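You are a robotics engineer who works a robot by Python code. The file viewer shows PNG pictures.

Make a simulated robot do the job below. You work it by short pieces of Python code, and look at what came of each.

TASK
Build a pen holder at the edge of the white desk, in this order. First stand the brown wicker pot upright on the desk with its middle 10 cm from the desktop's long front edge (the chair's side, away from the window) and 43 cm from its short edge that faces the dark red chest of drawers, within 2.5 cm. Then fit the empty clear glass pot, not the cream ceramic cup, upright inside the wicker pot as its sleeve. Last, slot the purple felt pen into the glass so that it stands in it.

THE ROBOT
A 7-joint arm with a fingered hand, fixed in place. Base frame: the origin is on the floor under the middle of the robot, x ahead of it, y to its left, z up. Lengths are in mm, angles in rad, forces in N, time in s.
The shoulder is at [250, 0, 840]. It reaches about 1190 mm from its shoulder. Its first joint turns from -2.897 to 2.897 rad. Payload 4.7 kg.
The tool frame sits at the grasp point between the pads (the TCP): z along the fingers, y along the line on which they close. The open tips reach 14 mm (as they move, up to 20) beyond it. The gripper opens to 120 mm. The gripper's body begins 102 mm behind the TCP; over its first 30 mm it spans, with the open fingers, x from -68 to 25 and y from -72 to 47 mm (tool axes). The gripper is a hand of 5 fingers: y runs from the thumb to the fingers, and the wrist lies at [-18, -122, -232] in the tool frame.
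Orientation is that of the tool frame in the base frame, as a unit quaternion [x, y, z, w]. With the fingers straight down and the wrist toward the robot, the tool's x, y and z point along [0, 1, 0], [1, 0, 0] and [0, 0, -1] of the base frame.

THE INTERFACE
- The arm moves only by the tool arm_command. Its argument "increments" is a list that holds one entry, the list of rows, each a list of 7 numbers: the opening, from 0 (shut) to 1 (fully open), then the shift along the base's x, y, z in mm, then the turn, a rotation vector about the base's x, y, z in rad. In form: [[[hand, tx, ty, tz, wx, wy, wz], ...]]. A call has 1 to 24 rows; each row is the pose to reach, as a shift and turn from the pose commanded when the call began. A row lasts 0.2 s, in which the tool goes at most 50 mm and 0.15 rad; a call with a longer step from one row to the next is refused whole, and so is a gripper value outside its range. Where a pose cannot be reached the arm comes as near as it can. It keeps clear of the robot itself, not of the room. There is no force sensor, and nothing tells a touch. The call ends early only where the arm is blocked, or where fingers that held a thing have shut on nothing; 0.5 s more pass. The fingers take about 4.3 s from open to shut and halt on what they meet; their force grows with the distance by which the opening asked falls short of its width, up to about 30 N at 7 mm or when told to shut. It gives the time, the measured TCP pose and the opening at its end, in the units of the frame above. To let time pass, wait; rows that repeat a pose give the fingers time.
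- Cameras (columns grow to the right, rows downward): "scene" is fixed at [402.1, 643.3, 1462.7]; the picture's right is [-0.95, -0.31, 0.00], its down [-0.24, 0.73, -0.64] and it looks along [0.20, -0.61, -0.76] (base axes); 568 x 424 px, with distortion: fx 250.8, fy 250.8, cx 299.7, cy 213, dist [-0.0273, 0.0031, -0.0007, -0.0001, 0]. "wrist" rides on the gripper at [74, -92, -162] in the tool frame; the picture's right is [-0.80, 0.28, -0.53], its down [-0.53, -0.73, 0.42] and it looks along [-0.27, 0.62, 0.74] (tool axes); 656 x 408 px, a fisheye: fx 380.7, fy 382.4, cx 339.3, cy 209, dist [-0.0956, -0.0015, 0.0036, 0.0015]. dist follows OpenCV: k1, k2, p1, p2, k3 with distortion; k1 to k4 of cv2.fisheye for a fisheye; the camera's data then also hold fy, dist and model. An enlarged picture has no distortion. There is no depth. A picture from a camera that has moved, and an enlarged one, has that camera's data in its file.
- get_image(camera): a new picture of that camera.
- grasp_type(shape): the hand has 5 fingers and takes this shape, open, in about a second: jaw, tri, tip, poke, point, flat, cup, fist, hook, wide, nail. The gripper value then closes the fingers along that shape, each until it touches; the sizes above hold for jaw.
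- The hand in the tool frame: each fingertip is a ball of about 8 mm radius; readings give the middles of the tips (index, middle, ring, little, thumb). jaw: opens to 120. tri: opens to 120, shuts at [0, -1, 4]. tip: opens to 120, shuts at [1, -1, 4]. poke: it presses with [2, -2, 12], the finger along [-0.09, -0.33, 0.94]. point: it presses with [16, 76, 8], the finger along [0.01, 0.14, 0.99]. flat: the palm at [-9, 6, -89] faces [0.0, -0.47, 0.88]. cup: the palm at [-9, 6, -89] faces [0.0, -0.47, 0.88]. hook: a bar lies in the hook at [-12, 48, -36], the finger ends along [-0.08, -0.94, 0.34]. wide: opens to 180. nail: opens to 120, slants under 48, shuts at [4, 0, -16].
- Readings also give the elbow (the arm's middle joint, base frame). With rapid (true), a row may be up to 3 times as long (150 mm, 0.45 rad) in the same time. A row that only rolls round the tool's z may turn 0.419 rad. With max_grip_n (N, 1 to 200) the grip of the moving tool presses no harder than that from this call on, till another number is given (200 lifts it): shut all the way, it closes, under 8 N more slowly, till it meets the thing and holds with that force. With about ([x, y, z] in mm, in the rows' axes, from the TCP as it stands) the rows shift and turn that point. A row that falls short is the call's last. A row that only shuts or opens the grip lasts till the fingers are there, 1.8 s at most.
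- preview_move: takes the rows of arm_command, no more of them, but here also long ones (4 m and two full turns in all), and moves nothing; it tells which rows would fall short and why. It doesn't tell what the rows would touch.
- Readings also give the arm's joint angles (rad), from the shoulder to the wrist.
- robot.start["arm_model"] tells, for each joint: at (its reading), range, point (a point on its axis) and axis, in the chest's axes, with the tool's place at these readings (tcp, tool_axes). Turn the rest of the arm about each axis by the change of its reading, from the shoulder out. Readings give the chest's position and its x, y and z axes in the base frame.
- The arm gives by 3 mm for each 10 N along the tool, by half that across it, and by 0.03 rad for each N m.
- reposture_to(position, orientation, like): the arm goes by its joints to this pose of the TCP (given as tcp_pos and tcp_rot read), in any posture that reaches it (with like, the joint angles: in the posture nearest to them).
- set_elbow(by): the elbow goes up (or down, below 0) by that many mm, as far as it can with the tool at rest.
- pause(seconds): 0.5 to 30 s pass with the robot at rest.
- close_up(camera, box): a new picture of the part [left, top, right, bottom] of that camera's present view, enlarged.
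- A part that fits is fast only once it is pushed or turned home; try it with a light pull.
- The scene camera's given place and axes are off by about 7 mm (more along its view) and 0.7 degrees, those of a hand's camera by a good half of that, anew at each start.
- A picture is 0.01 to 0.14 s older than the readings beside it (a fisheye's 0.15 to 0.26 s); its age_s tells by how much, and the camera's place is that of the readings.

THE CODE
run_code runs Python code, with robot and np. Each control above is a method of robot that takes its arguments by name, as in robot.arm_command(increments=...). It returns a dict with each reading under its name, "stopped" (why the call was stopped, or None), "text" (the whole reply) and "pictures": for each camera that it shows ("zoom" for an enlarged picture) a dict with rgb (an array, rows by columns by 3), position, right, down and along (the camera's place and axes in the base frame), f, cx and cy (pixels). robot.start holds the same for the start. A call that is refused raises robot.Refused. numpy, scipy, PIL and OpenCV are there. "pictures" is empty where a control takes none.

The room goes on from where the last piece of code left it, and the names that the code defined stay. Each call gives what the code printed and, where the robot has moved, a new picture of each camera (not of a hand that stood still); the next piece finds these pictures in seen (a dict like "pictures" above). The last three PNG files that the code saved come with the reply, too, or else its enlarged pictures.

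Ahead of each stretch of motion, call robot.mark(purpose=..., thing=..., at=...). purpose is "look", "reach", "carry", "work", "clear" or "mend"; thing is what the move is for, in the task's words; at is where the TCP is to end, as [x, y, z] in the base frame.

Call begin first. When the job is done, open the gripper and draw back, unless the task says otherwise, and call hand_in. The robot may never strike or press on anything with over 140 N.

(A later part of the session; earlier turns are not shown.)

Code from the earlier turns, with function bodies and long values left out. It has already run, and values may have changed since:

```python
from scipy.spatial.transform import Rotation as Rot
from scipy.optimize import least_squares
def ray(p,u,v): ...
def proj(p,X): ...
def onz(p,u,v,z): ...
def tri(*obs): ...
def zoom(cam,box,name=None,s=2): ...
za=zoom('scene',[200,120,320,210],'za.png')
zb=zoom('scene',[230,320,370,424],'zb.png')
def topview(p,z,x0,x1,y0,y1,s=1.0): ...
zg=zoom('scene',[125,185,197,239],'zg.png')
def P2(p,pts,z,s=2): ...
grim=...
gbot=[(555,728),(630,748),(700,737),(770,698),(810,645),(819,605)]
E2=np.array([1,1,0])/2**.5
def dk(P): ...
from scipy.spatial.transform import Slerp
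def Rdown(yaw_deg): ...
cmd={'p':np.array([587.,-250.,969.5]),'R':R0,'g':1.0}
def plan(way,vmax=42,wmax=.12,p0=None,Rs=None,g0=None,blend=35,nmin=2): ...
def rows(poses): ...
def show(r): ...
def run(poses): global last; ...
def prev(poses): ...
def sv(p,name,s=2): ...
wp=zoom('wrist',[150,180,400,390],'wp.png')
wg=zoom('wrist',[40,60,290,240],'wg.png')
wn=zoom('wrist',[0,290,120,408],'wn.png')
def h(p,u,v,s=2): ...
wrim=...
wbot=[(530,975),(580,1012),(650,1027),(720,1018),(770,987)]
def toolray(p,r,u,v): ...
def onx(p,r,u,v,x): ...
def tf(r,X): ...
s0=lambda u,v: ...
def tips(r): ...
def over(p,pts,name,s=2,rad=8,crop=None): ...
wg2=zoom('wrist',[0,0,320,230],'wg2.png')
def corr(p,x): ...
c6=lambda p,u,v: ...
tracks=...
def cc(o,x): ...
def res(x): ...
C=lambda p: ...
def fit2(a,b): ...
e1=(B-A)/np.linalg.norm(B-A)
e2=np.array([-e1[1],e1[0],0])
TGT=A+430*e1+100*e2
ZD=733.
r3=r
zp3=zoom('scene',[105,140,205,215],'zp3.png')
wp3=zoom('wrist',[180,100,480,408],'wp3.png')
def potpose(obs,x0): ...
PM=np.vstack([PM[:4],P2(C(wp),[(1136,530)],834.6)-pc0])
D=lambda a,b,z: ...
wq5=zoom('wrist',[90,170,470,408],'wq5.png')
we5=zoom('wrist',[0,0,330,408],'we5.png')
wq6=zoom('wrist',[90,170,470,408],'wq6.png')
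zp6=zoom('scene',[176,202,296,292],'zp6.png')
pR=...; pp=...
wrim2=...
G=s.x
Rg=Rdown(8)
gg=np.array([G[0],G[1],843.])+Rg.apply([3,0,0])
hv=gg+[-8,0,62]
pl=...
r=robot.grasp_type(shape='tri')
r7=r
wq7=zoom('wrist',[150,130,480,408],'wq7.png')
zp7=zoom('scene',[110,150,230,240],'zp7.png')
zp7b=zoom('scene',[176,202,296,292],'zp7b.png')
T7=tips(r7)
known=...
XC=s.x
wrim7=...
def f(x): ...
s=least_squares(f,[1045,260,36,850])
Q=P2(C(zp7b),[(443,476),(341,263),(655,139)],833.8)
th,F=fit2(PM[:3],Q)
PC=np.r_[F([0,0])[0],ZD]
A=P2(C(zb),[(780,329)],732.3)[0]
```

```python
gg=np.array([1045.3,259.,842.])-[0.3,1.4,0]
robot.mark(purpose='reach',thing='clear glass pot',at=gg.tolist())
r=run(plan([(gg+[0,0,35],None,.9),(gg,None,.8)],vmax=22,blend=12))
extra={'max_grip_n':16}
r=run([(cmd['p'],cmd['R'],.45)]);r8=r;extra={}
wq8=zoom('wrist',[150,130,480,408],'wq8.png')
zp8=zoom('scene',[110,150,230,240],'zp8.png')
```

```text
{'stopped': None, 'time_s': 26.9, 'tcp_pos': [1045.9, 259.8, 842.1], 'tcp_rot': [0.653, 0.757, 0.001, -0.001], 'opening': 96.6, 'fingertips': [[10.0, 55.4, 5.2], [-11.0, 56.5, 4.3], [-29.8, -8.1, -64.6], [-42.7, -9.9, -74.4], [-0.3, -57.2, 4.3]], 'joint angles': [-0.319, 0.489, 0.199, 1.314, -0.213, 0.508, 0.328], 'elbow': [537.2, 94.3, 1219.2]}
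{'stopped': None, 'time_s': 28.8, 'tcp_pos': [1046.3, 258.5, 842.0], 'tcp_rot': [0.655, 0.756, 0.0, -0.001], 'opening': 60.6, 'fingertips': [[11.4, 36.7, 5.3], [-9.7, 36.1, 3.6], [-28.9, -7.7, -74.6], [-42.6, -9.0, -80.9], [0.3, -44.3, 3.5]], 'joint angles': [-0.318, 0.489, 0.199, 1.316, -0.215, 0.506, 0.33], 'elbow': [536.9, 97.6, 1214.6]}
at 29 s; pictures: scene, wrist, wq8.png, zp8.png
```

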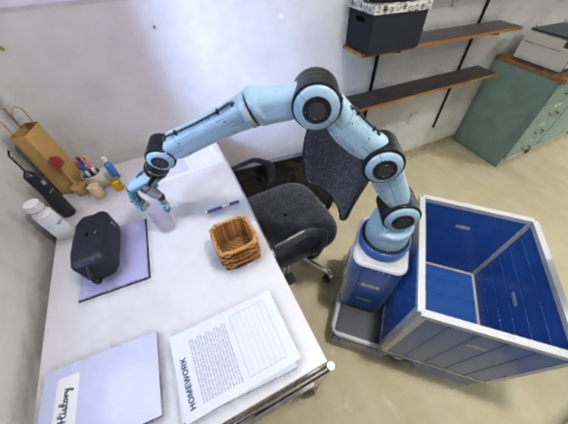

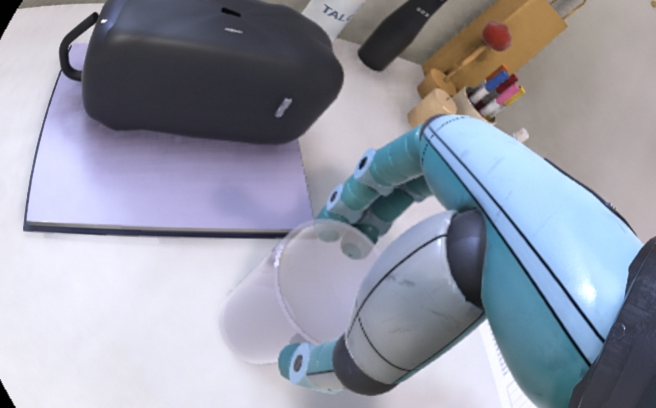

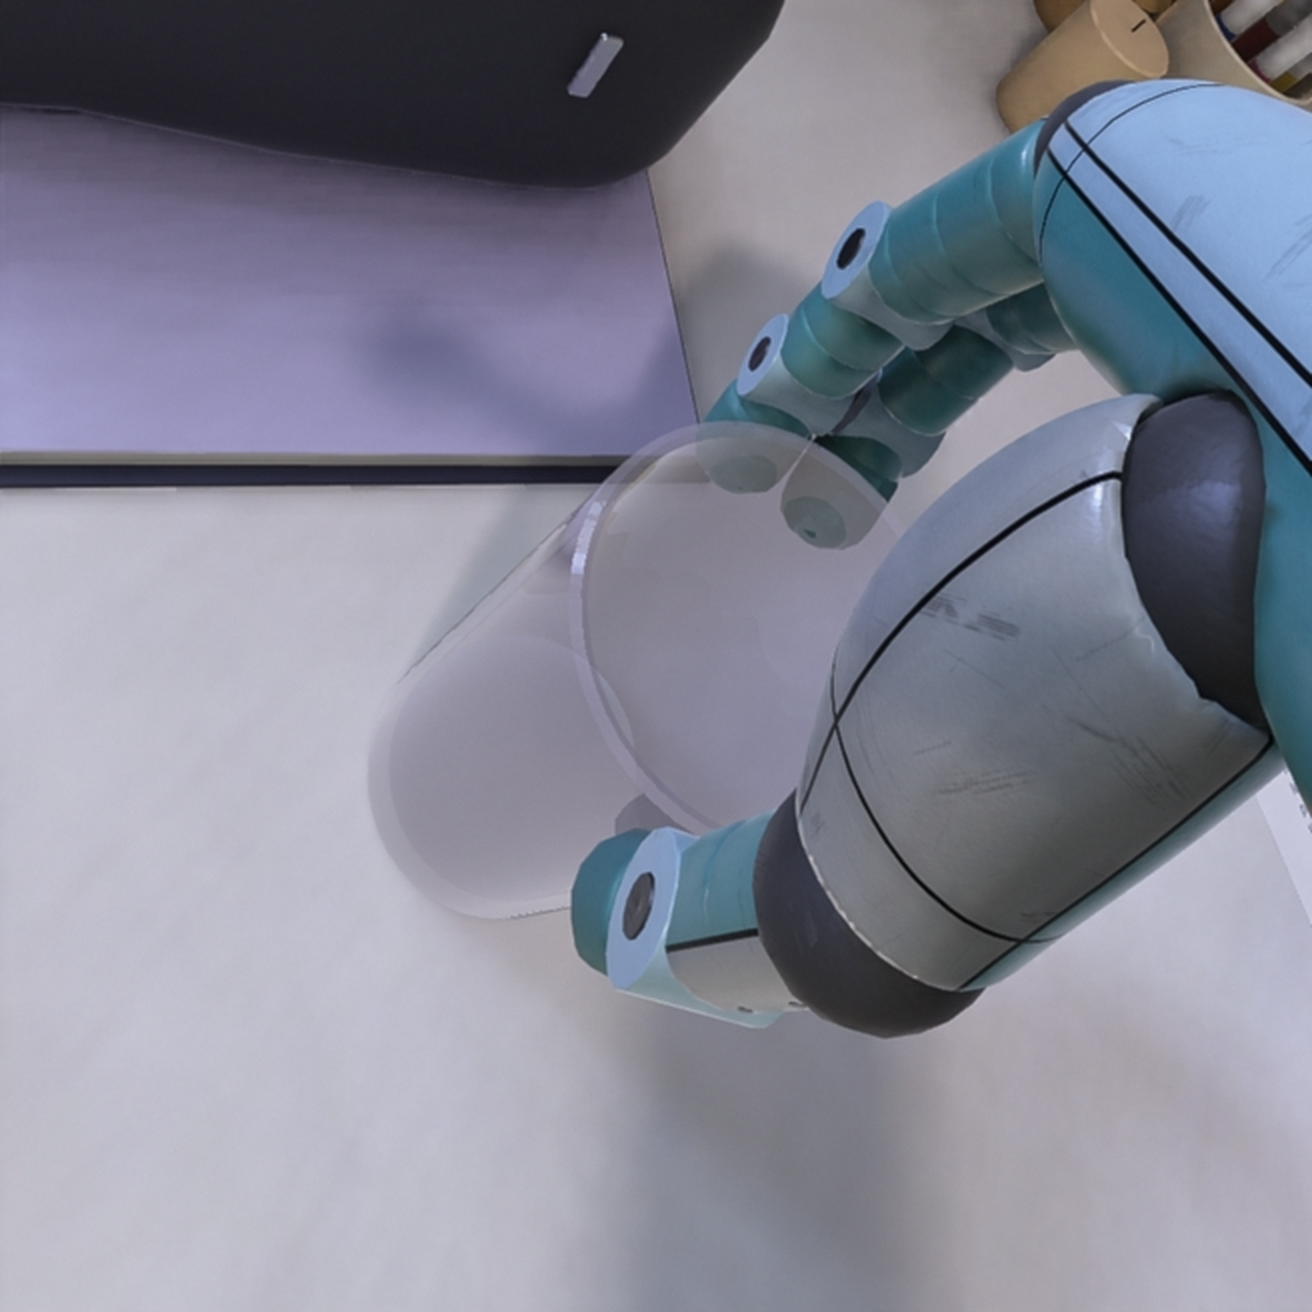

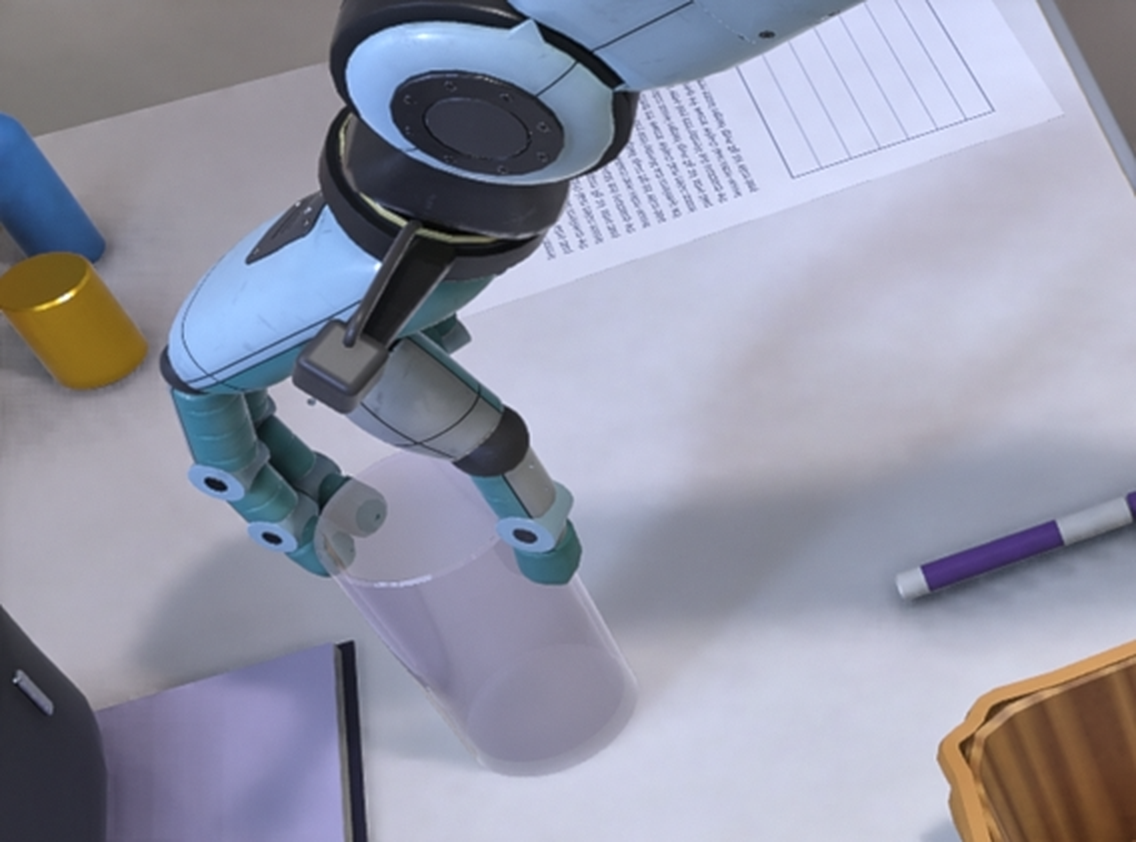

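```python
PC=np.array([740.5,275.2,733.5])
pin_=np.array([PC[0]+1,PC[1],846.])-[1,1,0]
robot.mark(purpose='carry',thing='clear glass pot',at=pin_.tolist())
Rg2=Rdown(3)
p0=cmd['p']
pl=plan([(p0+[-5,0,50],None,.4),(p0+[-130,5,135],None,.4),(pin_+[25,0,132],Rg2,.4),(pin_+[0,0,115],None,.4)],vmax=28,blend=28);print(len(pl))
r=run(pl);r9=r
wq9=zoom('wrist',[130,150,440,408],'wq9.png')
zp9=zoom('scene',[160,165,305,275],'zp9.png')
```

```text
16
{'stopped': None, 'time_s': 32.5, 'tcp_pos': [738.0, 274.9, 959.5], 'tcp_rot': [0.688, 0.726, 0.0, 0.001], 'opening': 60.4, 'fingertips': [[11.4, 36.7, 5.3], [-10.0, 35.3, 4.8], [-29.9, -5.4, -78.0], [-44.3, -6.9, -84.5], [0.3, -44.3, 3.5]], 'joint angles': [-0.6, -0.166, 0.278, 1.855, -0.529, 0.672, 0.88], 'elbow': [274.4, 14.1, 1317.7]}
at 33 s; pictures: scene, wrist, wq9.png, zp9.png
```

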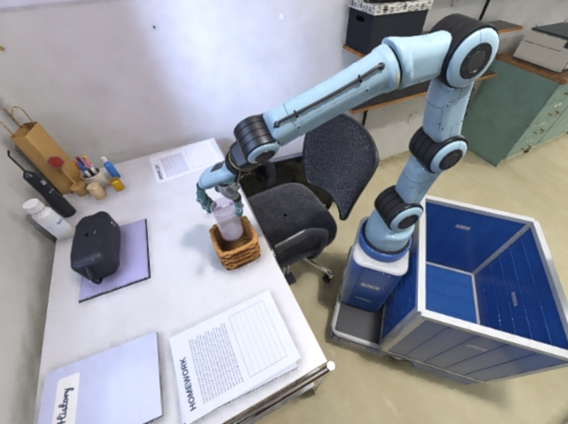

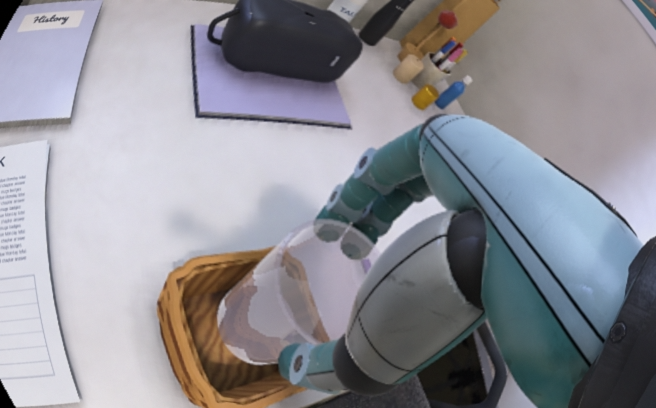

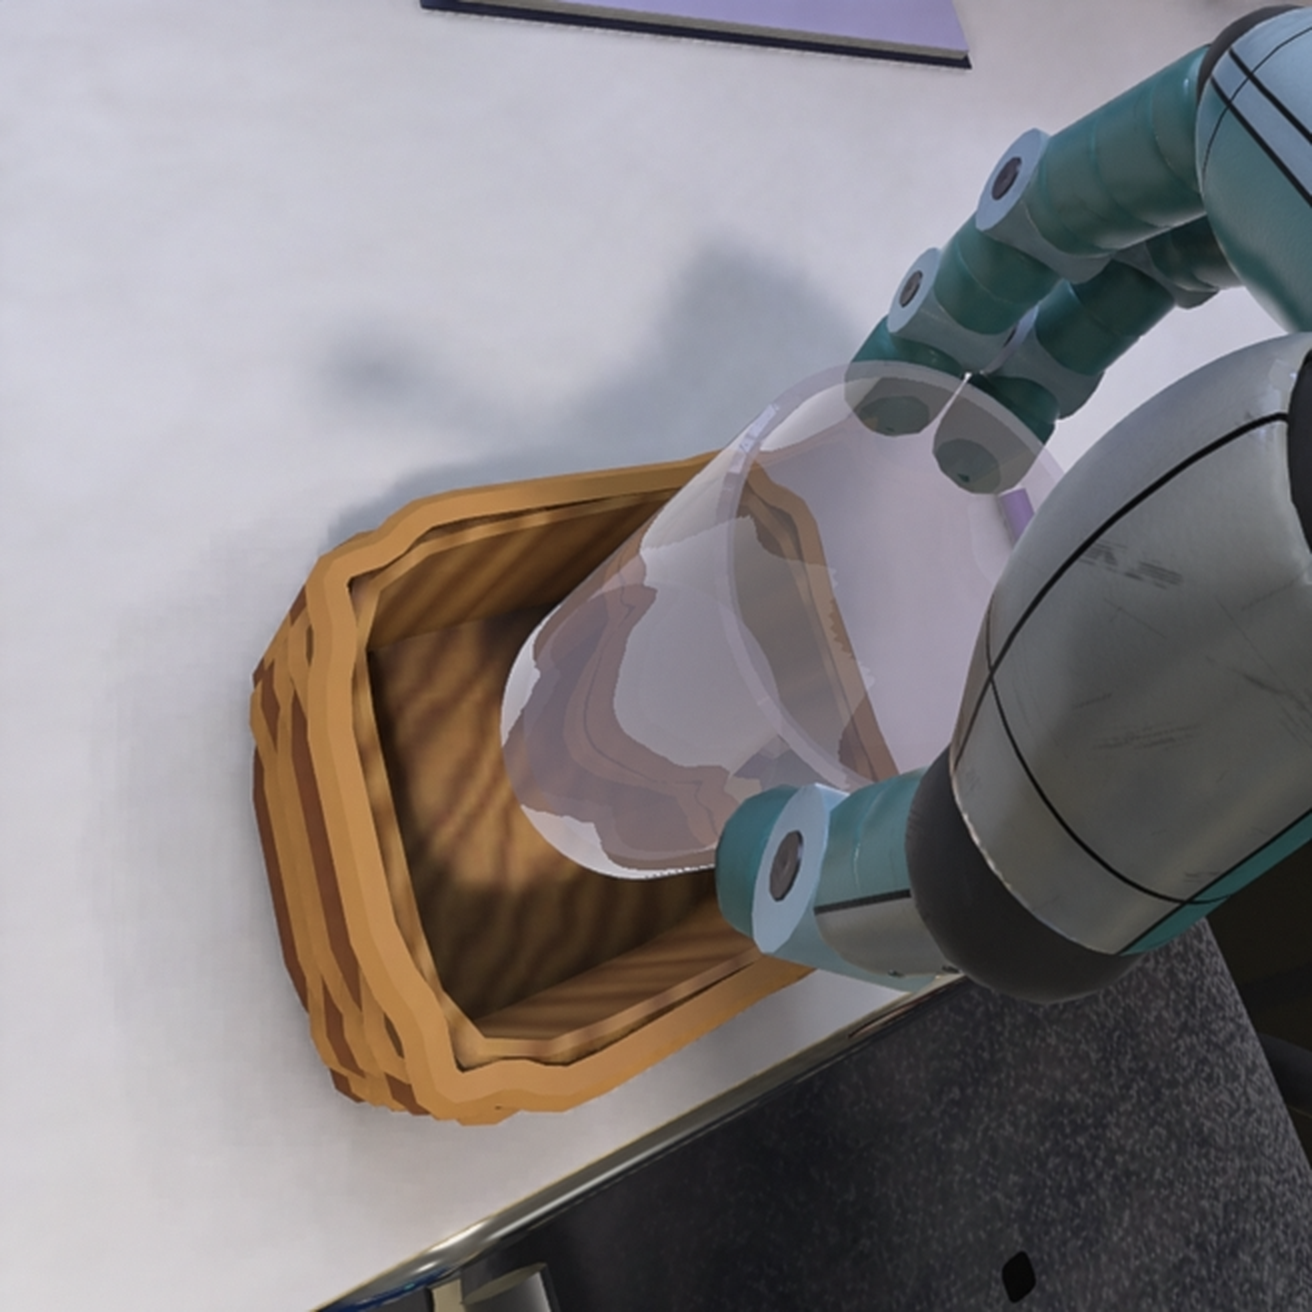

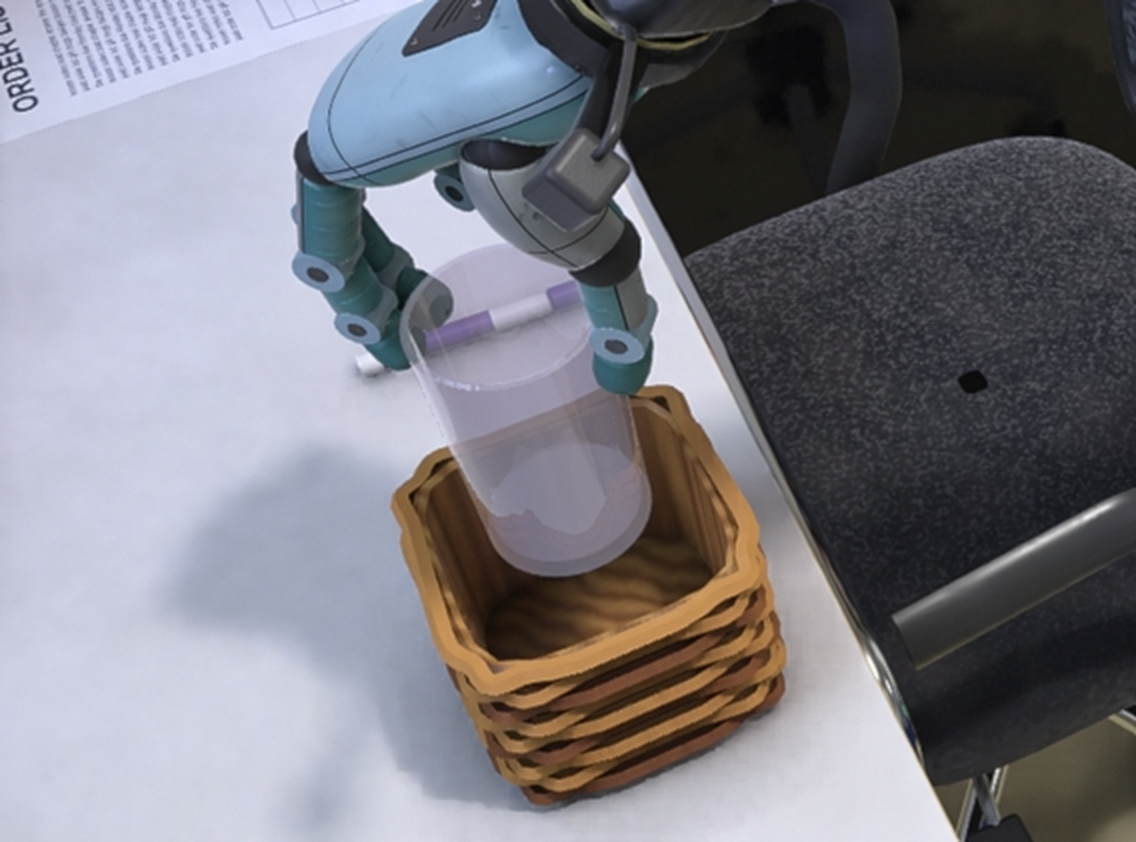

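```python
Q=P2(C(wq9),[(349,578),(462,1072)],835);th,F=fit2(PM[[0,3]],Q);print(th,F([0,0]))
def f(x):
    return np.concatenate([np.linalg.norm(P2(C(p),q,x[2])[:,:2]-x[:2],axis=1)-33.3 for p,q in((zp9,[(505,558),(530,572),(565,577),(610,563),(643,530),(652,500)]),(wq9,[(520,648),(501,715),(512,785),(550,843),(610,876)]))])
s=least_squares(f,[740,275,850]);print(s.x,np.abs(s.fun).max())
print('inner rim',dk(P2(C(zp7b),[(450,205),(540,170)],834.5)))
for z in (735,740,745):
    print(z,dk(P2(C(zp7b),[(520,355),(600,320)],z)).ravel(),'|',dk(P2(C(wp),[(710,455),(820,527),(870,690),(825,810)],z)).ravel())
print(dk(P2(C(wp),[(880,288),(960,352),(1085,610),(1030,750)],834.5)).ravel())
print(np.array(r9['tcp_pos'])-cmd['p'])
```

```text
5.676410403547897 [[736.067 274.832]]
[737.855 276.348 851.375] 1.4150443857256931
inner rim [[383.602 735.278]
 [384.355 702.378]]
735 [385.614 730.514 387.217 697.895] | [732.236 961.478 765.99  959.39  794.312 927.806 794.288 896.67 ]
740 [381.868 730.616 383.46  698.215] | [731.234 958.924 764.522 956.864 792.453 925.716 792.43  895.011]
745 [378.122 730.718 379.703 698.536] | [730.232 956.37  763.055 954.339 790.594 923.627 790.571 893.352]
[728.671 962.118 749.793 959.205 794.269 922.272 791.472 890.955]
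[-2.5  0.7 -1.5]
at 33 s; pictures: none, as the robot has not moved
```

```python
tg=cmd['p'].copy();tg[2]=845.
robot.mark(purpose='carry',thing='clear glass pot',at=tg.tolist())
zs=[954,940,921,901,882,866,855,849,846,845]
r=run([(np.array([tg[0],tg[1],z]),cmd['R'],.4) for z in zs]);r10=r
wq10=zoom('wrist',[130,150,440,408],'wq10.png')
zp10=zoom('scene',[176,192,296,282],'zp10.png')
```

```text
{'stopped': None, 'time_s': 34.9, 'tcp_pos': [741.6, 275.6, 845.2], 'tcp_rot': [0.688, 0.726, 0.001, 0.0], 'opening': 60.3, 'fingertips': [[11.4, 36.7, 5.3], [-10.0, 36.4, 4.1], [-29.9, -5.4, -78.0], [-44.3, -6.9, -84.5], [1.1, -43.6, 3.9]], 'joint angles': [-0.597, -0.11, 0.372, 1.962, -0.773, 0.463, 1.166], 'elbow': [316.0, 41.5, 1309.2]}
at 35 s; pictures: scene, wrist, wq10.png, zp10.png
```

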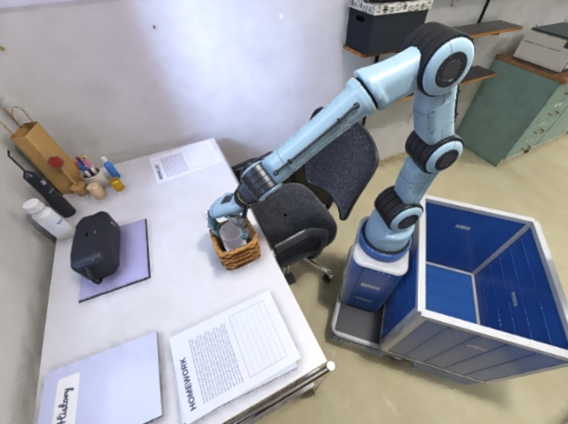

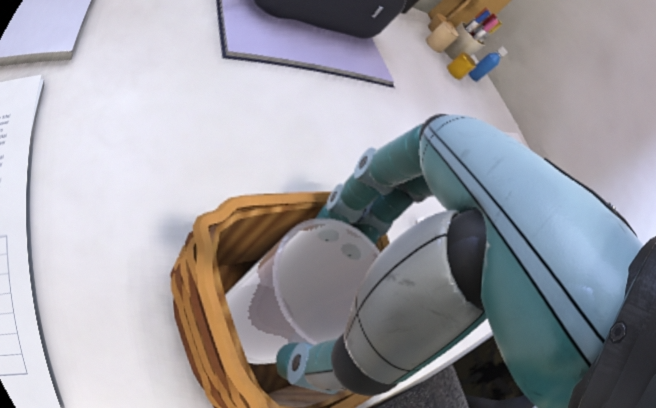

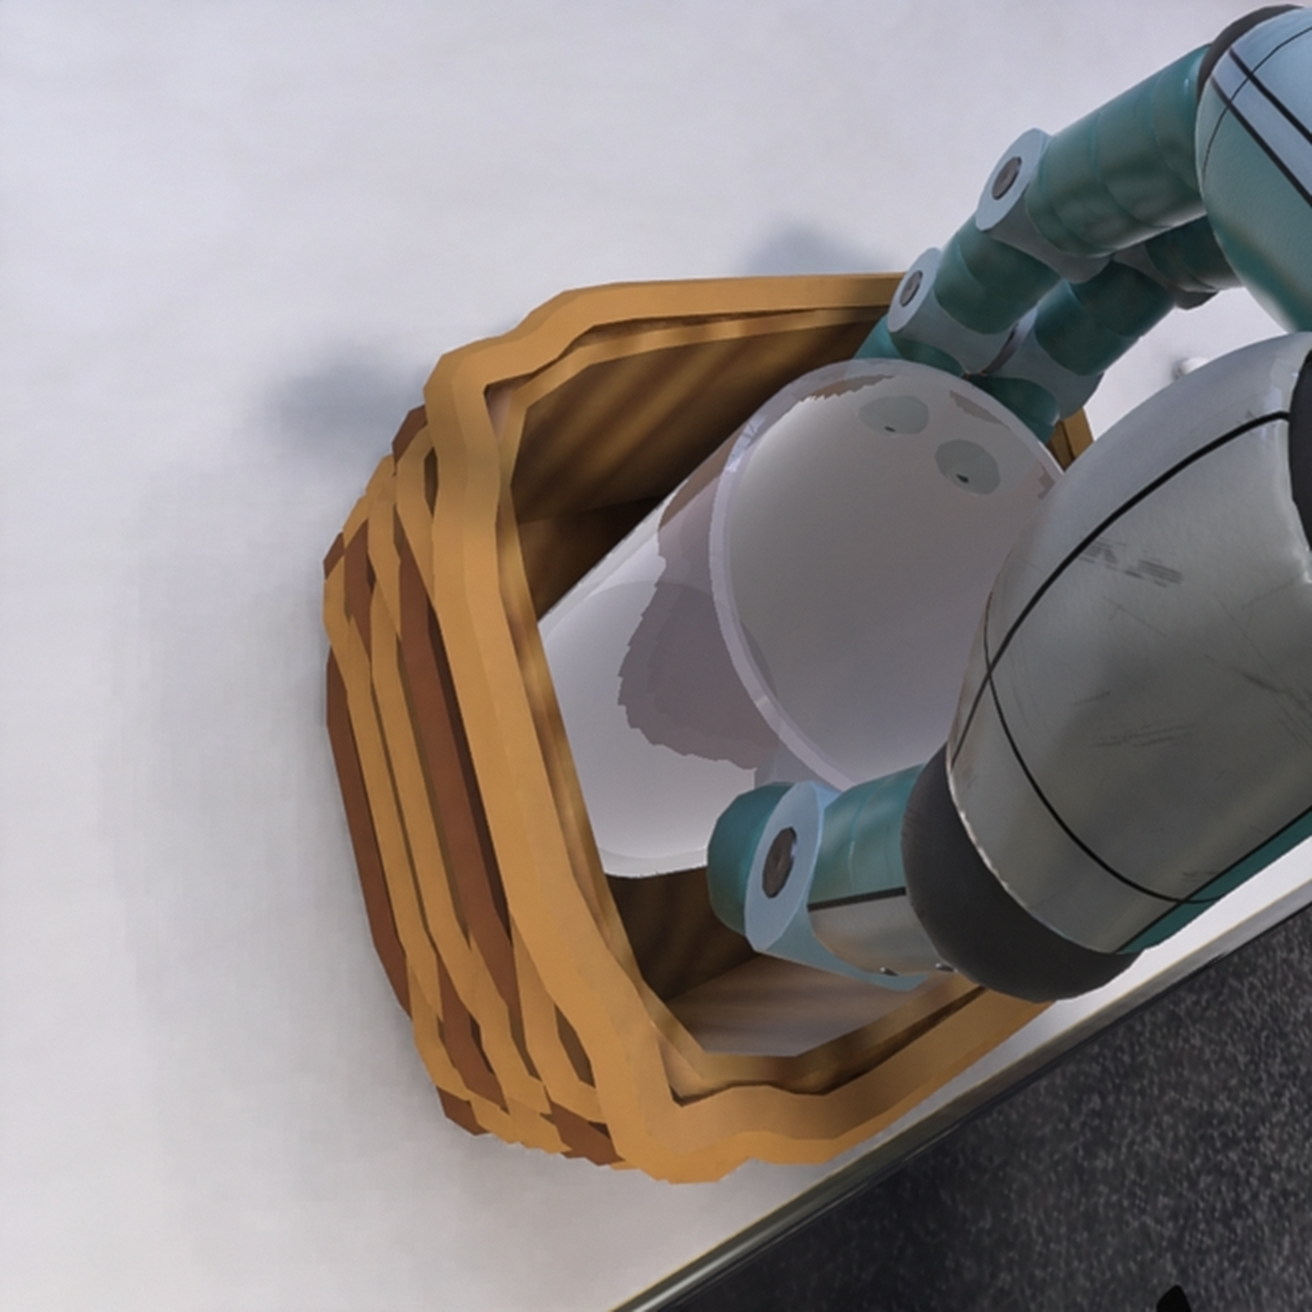

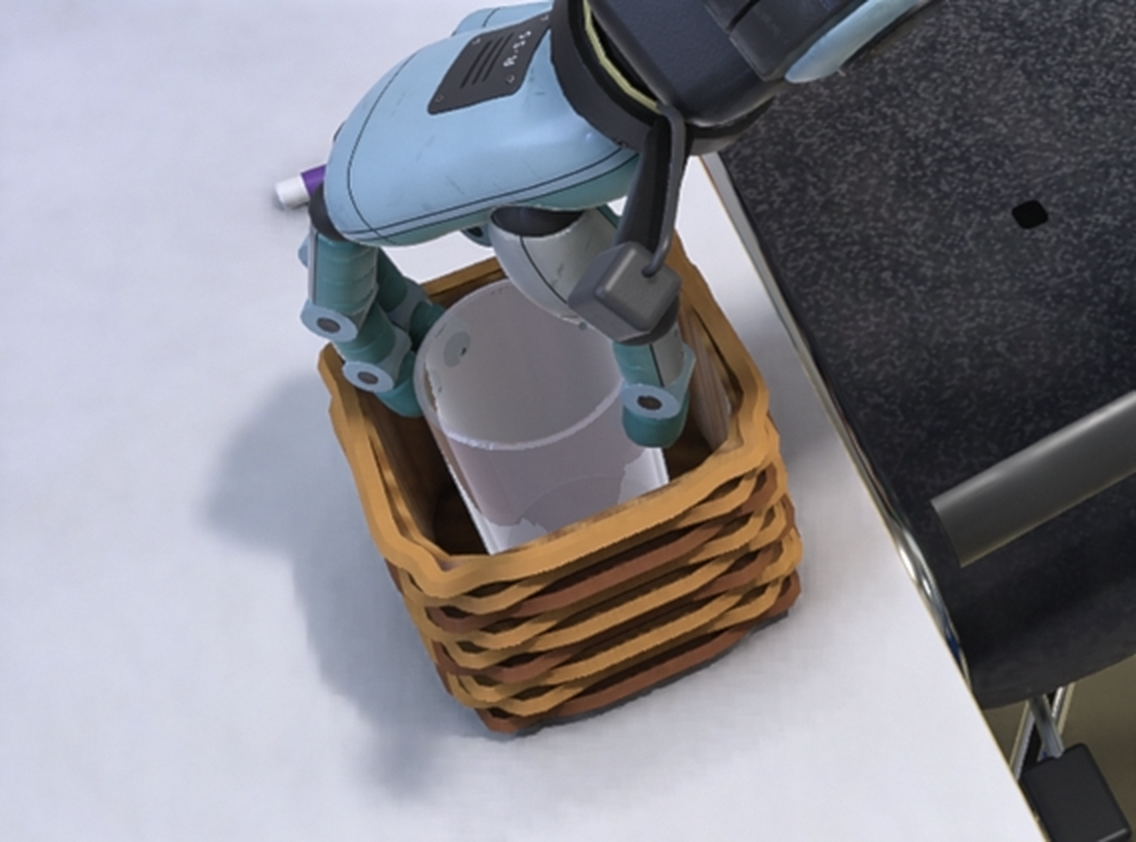

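```python
print(P2(C(za),[(379,757)],739.3),P2(C(we5),[(753,1212),(768,917)],739.3),P2(C(zp7b),[(279,101)],739.3),P2(C(wn),[(60,703),(697,82)],739.3))
pen_tip=np.array([942.,162.5,739.3]);pen_cap=np.array([845.5,66,739.3])
Rn=Rdown(-45);pg=pen_cap+16*E2-Rn.apply([4,0,0])
robot.mark(purpose='clear',thing='clear glass pot',at=(cmd['p']+[0,0,55]).tolist())
r=run([(cmd['p'],cmd['R'],.71)])
r=run(plan([(cmd['p']+[0,0,55],None,.85)],vmax=24))
hv=np.array([pg[0],pg[1],772.])
robot.mark(purpose='reach',thing='purple felt pen',at=[pg[0],pg[1],735.])
r=robot.grasp_type(shape='nail');cmd['g']=1.;show(r)
Rm=Slerp([0,1],Rot.concatenate([cmd['R'],Rn]))
mid=cmd['p']+.72*(hv-cmd['p']);mid[2]=895
pl=plan([(mid,Rm(.75),.5),(hv+[0,0,60],Rn,.25),(hv,None,.19)],vmax=22,blend=35);print(len(pl))
r=run(pl);r11=r
wq11=zoom('wrist',[150,150,440,408],'wq11.png')
zp11=zoom('scene',[180,160,300,250],'zp11.png')
```

```text
[[842.112  63.287 739.3  ]] [[842.149  65.088 739.3  ]
 [937.731 164.424 739.3  ]] [[942.913 162.348 739.3  ]] [[841.488  63.353 739.3  ]
 [941.796 162.706 739.3  ]]
{'stopped': None, 'time_s': 36.8, 'tcp_pos': [741.3, 275.4, 844.6], 'tcp_rot': [0.687, 0.726, -0.001, 0.002], 'opening': 85.7, 'fingertips': [[9.8, 50.0, 4.4], [-10.5, 51.0, 5.2], [-29.9, -8.3, -66.5], [-42.9, -10.5, -74.0], [-0.2, -53.4, 3.8]], 'joint angles': [-0.597, -0.11, 0.374, 1.963, -0.775, 0.461, 1.168], 'elbow': [311.4, 45.8, 1308.8]}
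{'stopped': None, 'time_s': 38.2, 'tcp_pos': [742.3, 276.4, 899.5], 'tcp_rot': [0.688, 0.726, -0.001, 0.001], 'opening': 101.7, 'fingertips': [[10.3, 59.0, 5.2], [-10.1, 59.4, 5.8], [-29.1, -8.9, -66.3], [-42.9, -10.5, -74.0], [0.0, -59.7, 4.4]], 'joint angles': [-0.597, -0.119, 0.29, 1.934, -0.634, 0.555, 1.005], 'elbow': [293.0, 32.7, 1316.2]}
{'stopped': None, 'time_s': 39.1, 'tcp_pos': [742.3, 276.4, 899.5], 'tcp_rot': [0.688, 0.726, -0.001, 0.001], 'opening': 109.6, 'fingertips': [[1.5, 68.0, 2.9], [-11.1, -4.6, -54.4], [-29.1, -8.9, -66.3], [-42.9, -10.5, -74.0], [0.5, -68.5, 2.1]], 'joint angles': [-0.597, -0.119, 0.29, 1.934, -0.632, 0.555, 1.005], 'elbow': [293.0, 32.7, 1316.2]}
17
{'stopped': None, 'time_s': 43.3, 'tcp_pos': [853.7, 74.3, 773.7], 'tcp_rot': [0.923, 0.384, 0.0, 0.002], 'opening': 26.0, 'fingertips': [[2.7, 19.8, -15.1], [-11.1, -4.7, -55.9], [-30.1, -7.7, -65.9], [-42.8, -9.8, -73.0], [1.4, -21.8, -17.2]], 'joint angles': [-0.286, 0.072, 0.48, 1.77, -0.941, 0.716, 1.773], 'elbow': [422.1, 48.2, 1270.8]}
at 43 s; pictures: scene, wrist, wq11.png, zp11.png
```

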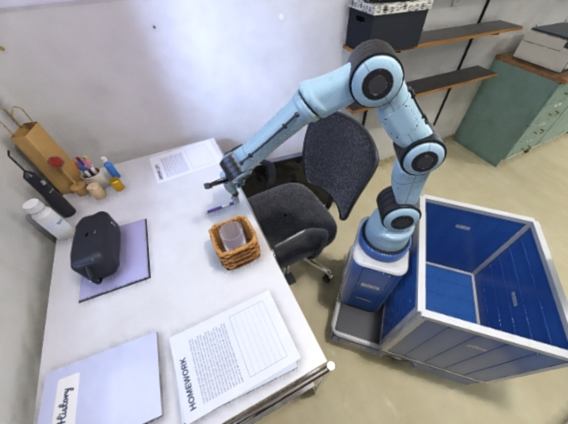

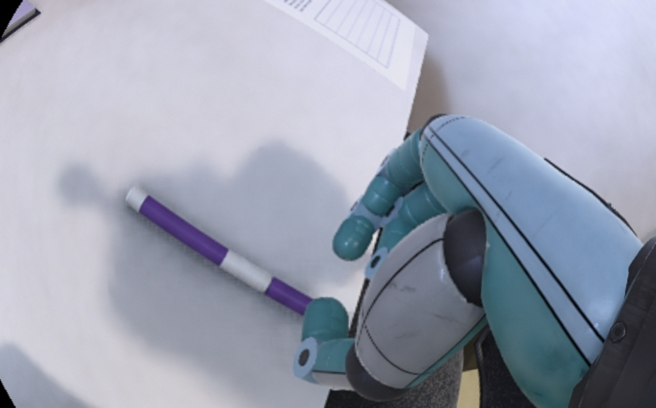

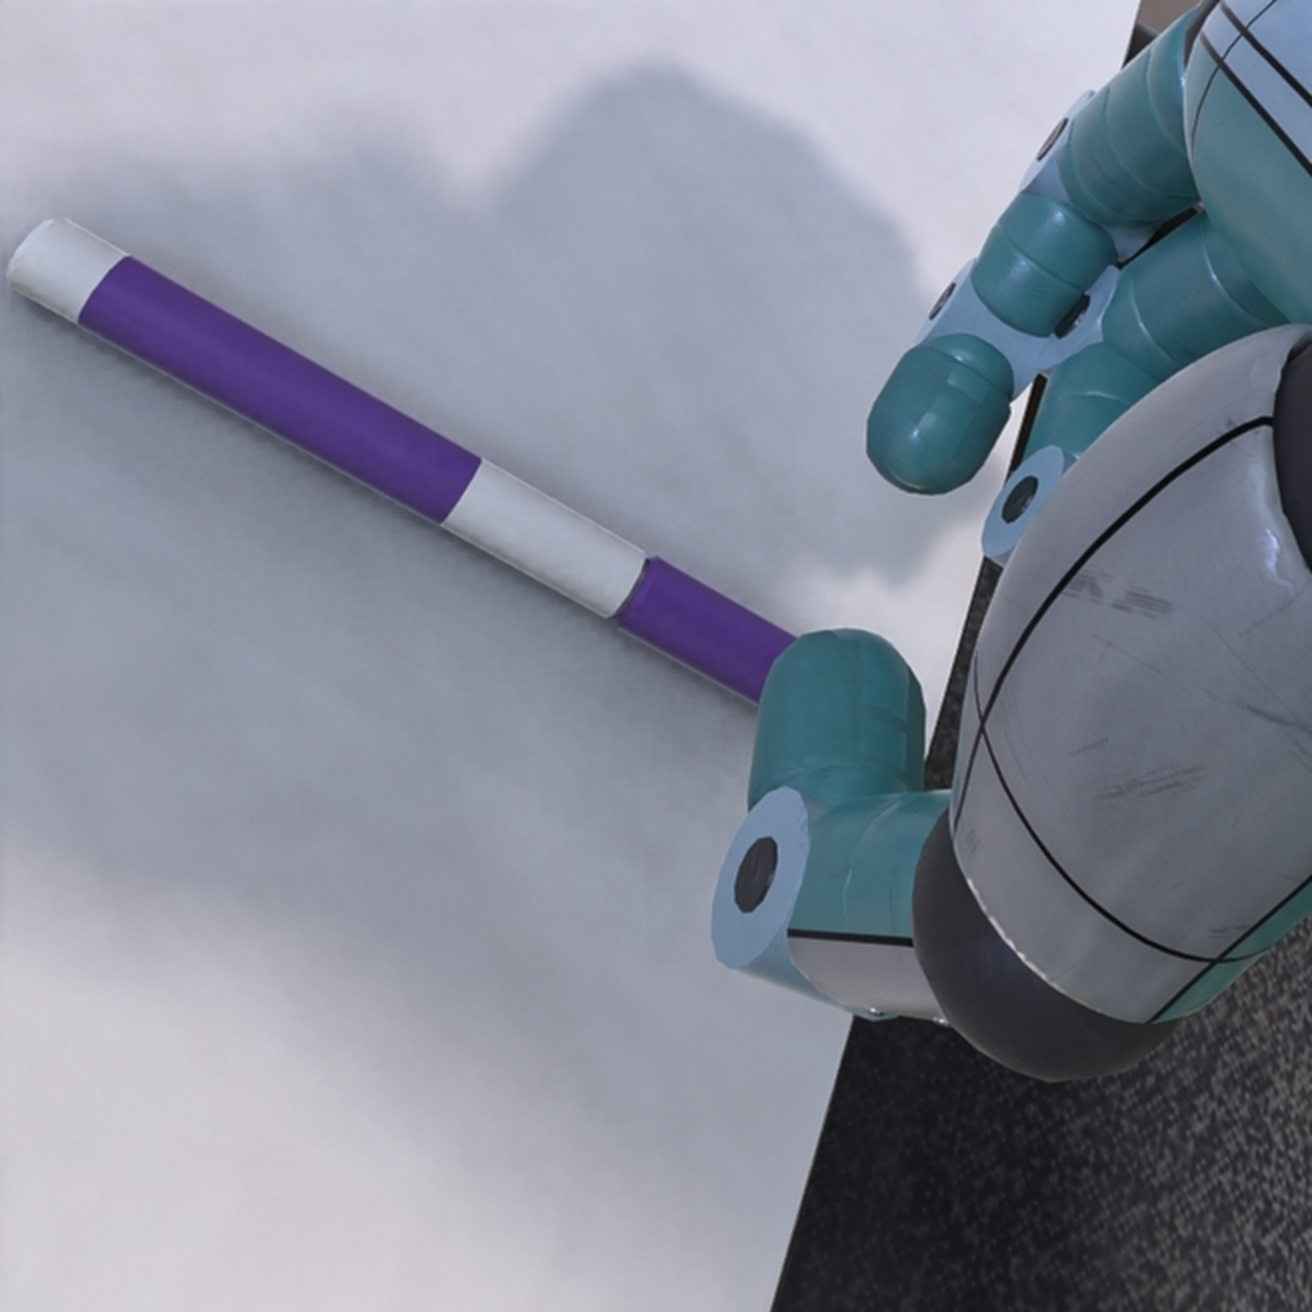

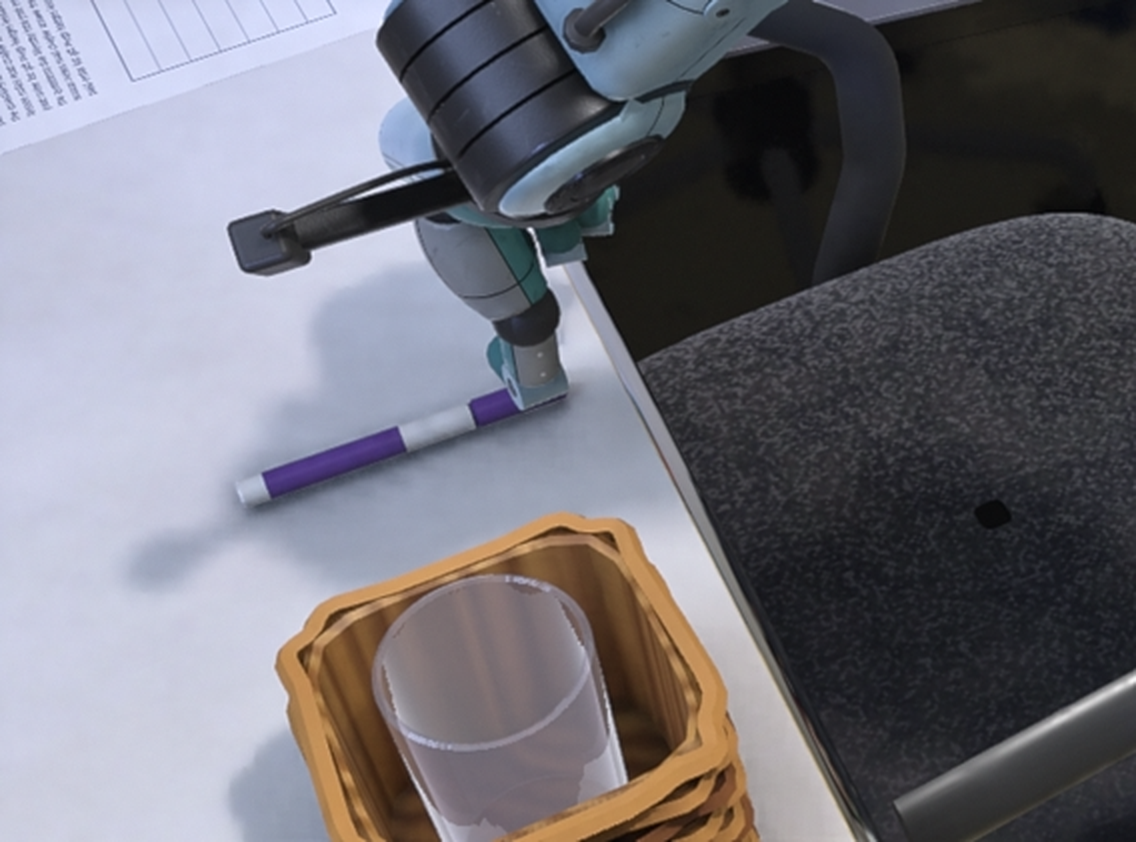

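```python
for a,b in (((104.5,289.5),(266,485)),((462,491.5),(402,439)),((629.5,588.5),(472,416))):
    X=tri(cc(h(wq11,*a),XC),cc(h(zp11,*b),XC));print(X,dk(X[0]),tf(r11,X)[0])
for z in (738,740):
    Q=P2(C(wq11),[(27,252),(104.5,289.5),(462,491.5),(629.5,588.5),(777,671)],z);print(z,dk(Q).T,Rot.from_quat(r11['tcp_rot']).inv().apply(Q-r11['tcp_pos']).T)
o,d1=ray(*cc(h(wq11,483,460),XC));_,d2=ray(*cc(h(wq11,445,526),XC));print('dia',np.arccos(d1@d2)*np.linalg.norm(Q[2]-o))
T=tips(r11);print(dk(T[[0,4]]),T[[0,4],2]);print(proj(C(wq11),T[[0,4]])*2)
print('thumb IP',onx(C(wq11),r11,755/2,874/2,12),'mid DIP',onx(C(wq11),r11,510,249,-3),'mid PIP',onx(C(wq11),r11,536,158,-3),'idx DIP',onx(C(wq11),r11,471,150,12))
print(np.array(r11['tcp_pos'])-cmd['p'])
gr=[(373,680),(385,635),(420,597),(480,575),(540,584),(580,615),(593,660),(570,708),(520,740),(460,751),(410,738),(383,712)]
def f(x): return np.linalg.norm(P2(C(zp11),gr,857.3)[:,:2]-x[:2],axis=1)-x[2]
s=least_squares(f,[740,275,35]);print(s.x,np.abs(s.fun).max())
```

```text
(array([933.497, 154.615, 739.97 ]), [0.8, 0.8]) [[550.752 769.411]] [113.268  -0.139  33.555]
(array([891.76 , 114.554, 741.117]), [1.0, 1.0]) [[549.567 711.571]] [55.43  -1.5   32.492]
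(array([869.569,  93.946, 741.923]), [1.1, 1.1]) [[548.449 681.308]] [25.17  -2.71  31.728]
738 [[550.494 551.287 551.107 550.659 550.688]
 [780.023 768.999 710.295 679.28  650.135]] [[123.884 112.857  54.154  23.141  -6.004]
 [ -0.372   0.387   0.024  -0.521  -0.582]
 [ 35.509  35.528  35.617  35.663  35.707]]
740 [[549.602 550.387 550.209 549.765 549.794]
 [779.518 768.602 710.474 679.764 650.905]] [[123.379 112.46   54.333  23.625  -5.234]
 [ -1.258  -0.507  -0.865  -1.405  -1.466]
 [ 33.506  33.526  33.614  33.659  33.703]]
dia 11.430340337111938
[[570.855 658.98 ]
 [529.251 657.554]] [788.869 790.817]
[[932.24  444.121]
 [864.908 701.8  ]]
thumb IP [ 12.    -49.539 -26.379] mid DIP [ -3.      6.013 -34.589] mid PIP [ -3.     38.129 -35.505] idx DIP [ 12.     37.858 -22.675]
[-0.285 -0.185  1.7  ]
[742.144 278.538  35.964] 1.1163821440342332
at 43 s; pictures: none, as the robot has not moved
```

```python
tg=cmd['p']-2*E2;tg[2]=724.
robot.mark(purpose='reach',thing='purple felt pen',at=tg.tolist())
r=run([(np.array([tg[0],tg[1],z]),cmd['R'],.19) for z in (765,753,741,732,727,724)]);r12=r
print(np.array(r['tcp_pos'])-cmd['p'],dk(tips(r)[[0,4]]))
wq12=zoom('wrist',[150,150,440,408],'wq12.png')
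if abs(dk(tips(r)[[0,4]])[:,0].mean()-550)<3.5 and not r['stopped']:
    extra={'max_grip_n':5}
    r=run([(cmd['p'],cmd['R'],0)]);r13=r;extra={}
    wq13=zoom('wrist',[150,150,440,408],'wq13.png')
    zp13=zoom('scene',[190,170,270,230],'zp13.png')
```

```text
{'stopped': None, 'time_s': 45.2, 'tcp_pos': [853.8, 75.3, 726.5], 'tcp_rot': [0.924, 0.383, 0.003, 0.002], 'opening': 23.6, 'fingertips': [[2.3, 17.9, -14.6], [-10.2, -5.3, -55.4], [-30.1, -7.7, -65.9], [-42.8, -9.8, -73.0], [2.1, -20.5, -16.9]], 'joint angles': [-0.29, 0.124, 0.499, 1.798, -1.045, 0.661, 1.909], 'elbow': [447.2, 57.9, 1257.4]}
[1.229 2.229 2.5  ] [[568.294 659.223]
 [529.881 658.995]]
{'stopped': None, 'time_s': 46.8, 'tcp_pos': [854.0, 75.6, 727.7], 'tcp_rot': [0.923, 0.384, 0.002, 0.001], 'opening': 10.4, 'fingertips': [[3.8, 11.7, -16.2], [-10.2, -4.3, -63.2], [-29.0, -8.0, -70.7], [-43.5, -8.8, -78.1], [2.5, -13.2, -16.7]], 'joint angles': [-0.29, 0.126, 0.499, 1.796, -1.045, 0.661, 1.909], 'elbow': [451.1, 54.5, 1255.3]}
at 47 s; pictures: scene, wrist, wq12.png, wq13.png, zp13.png
```

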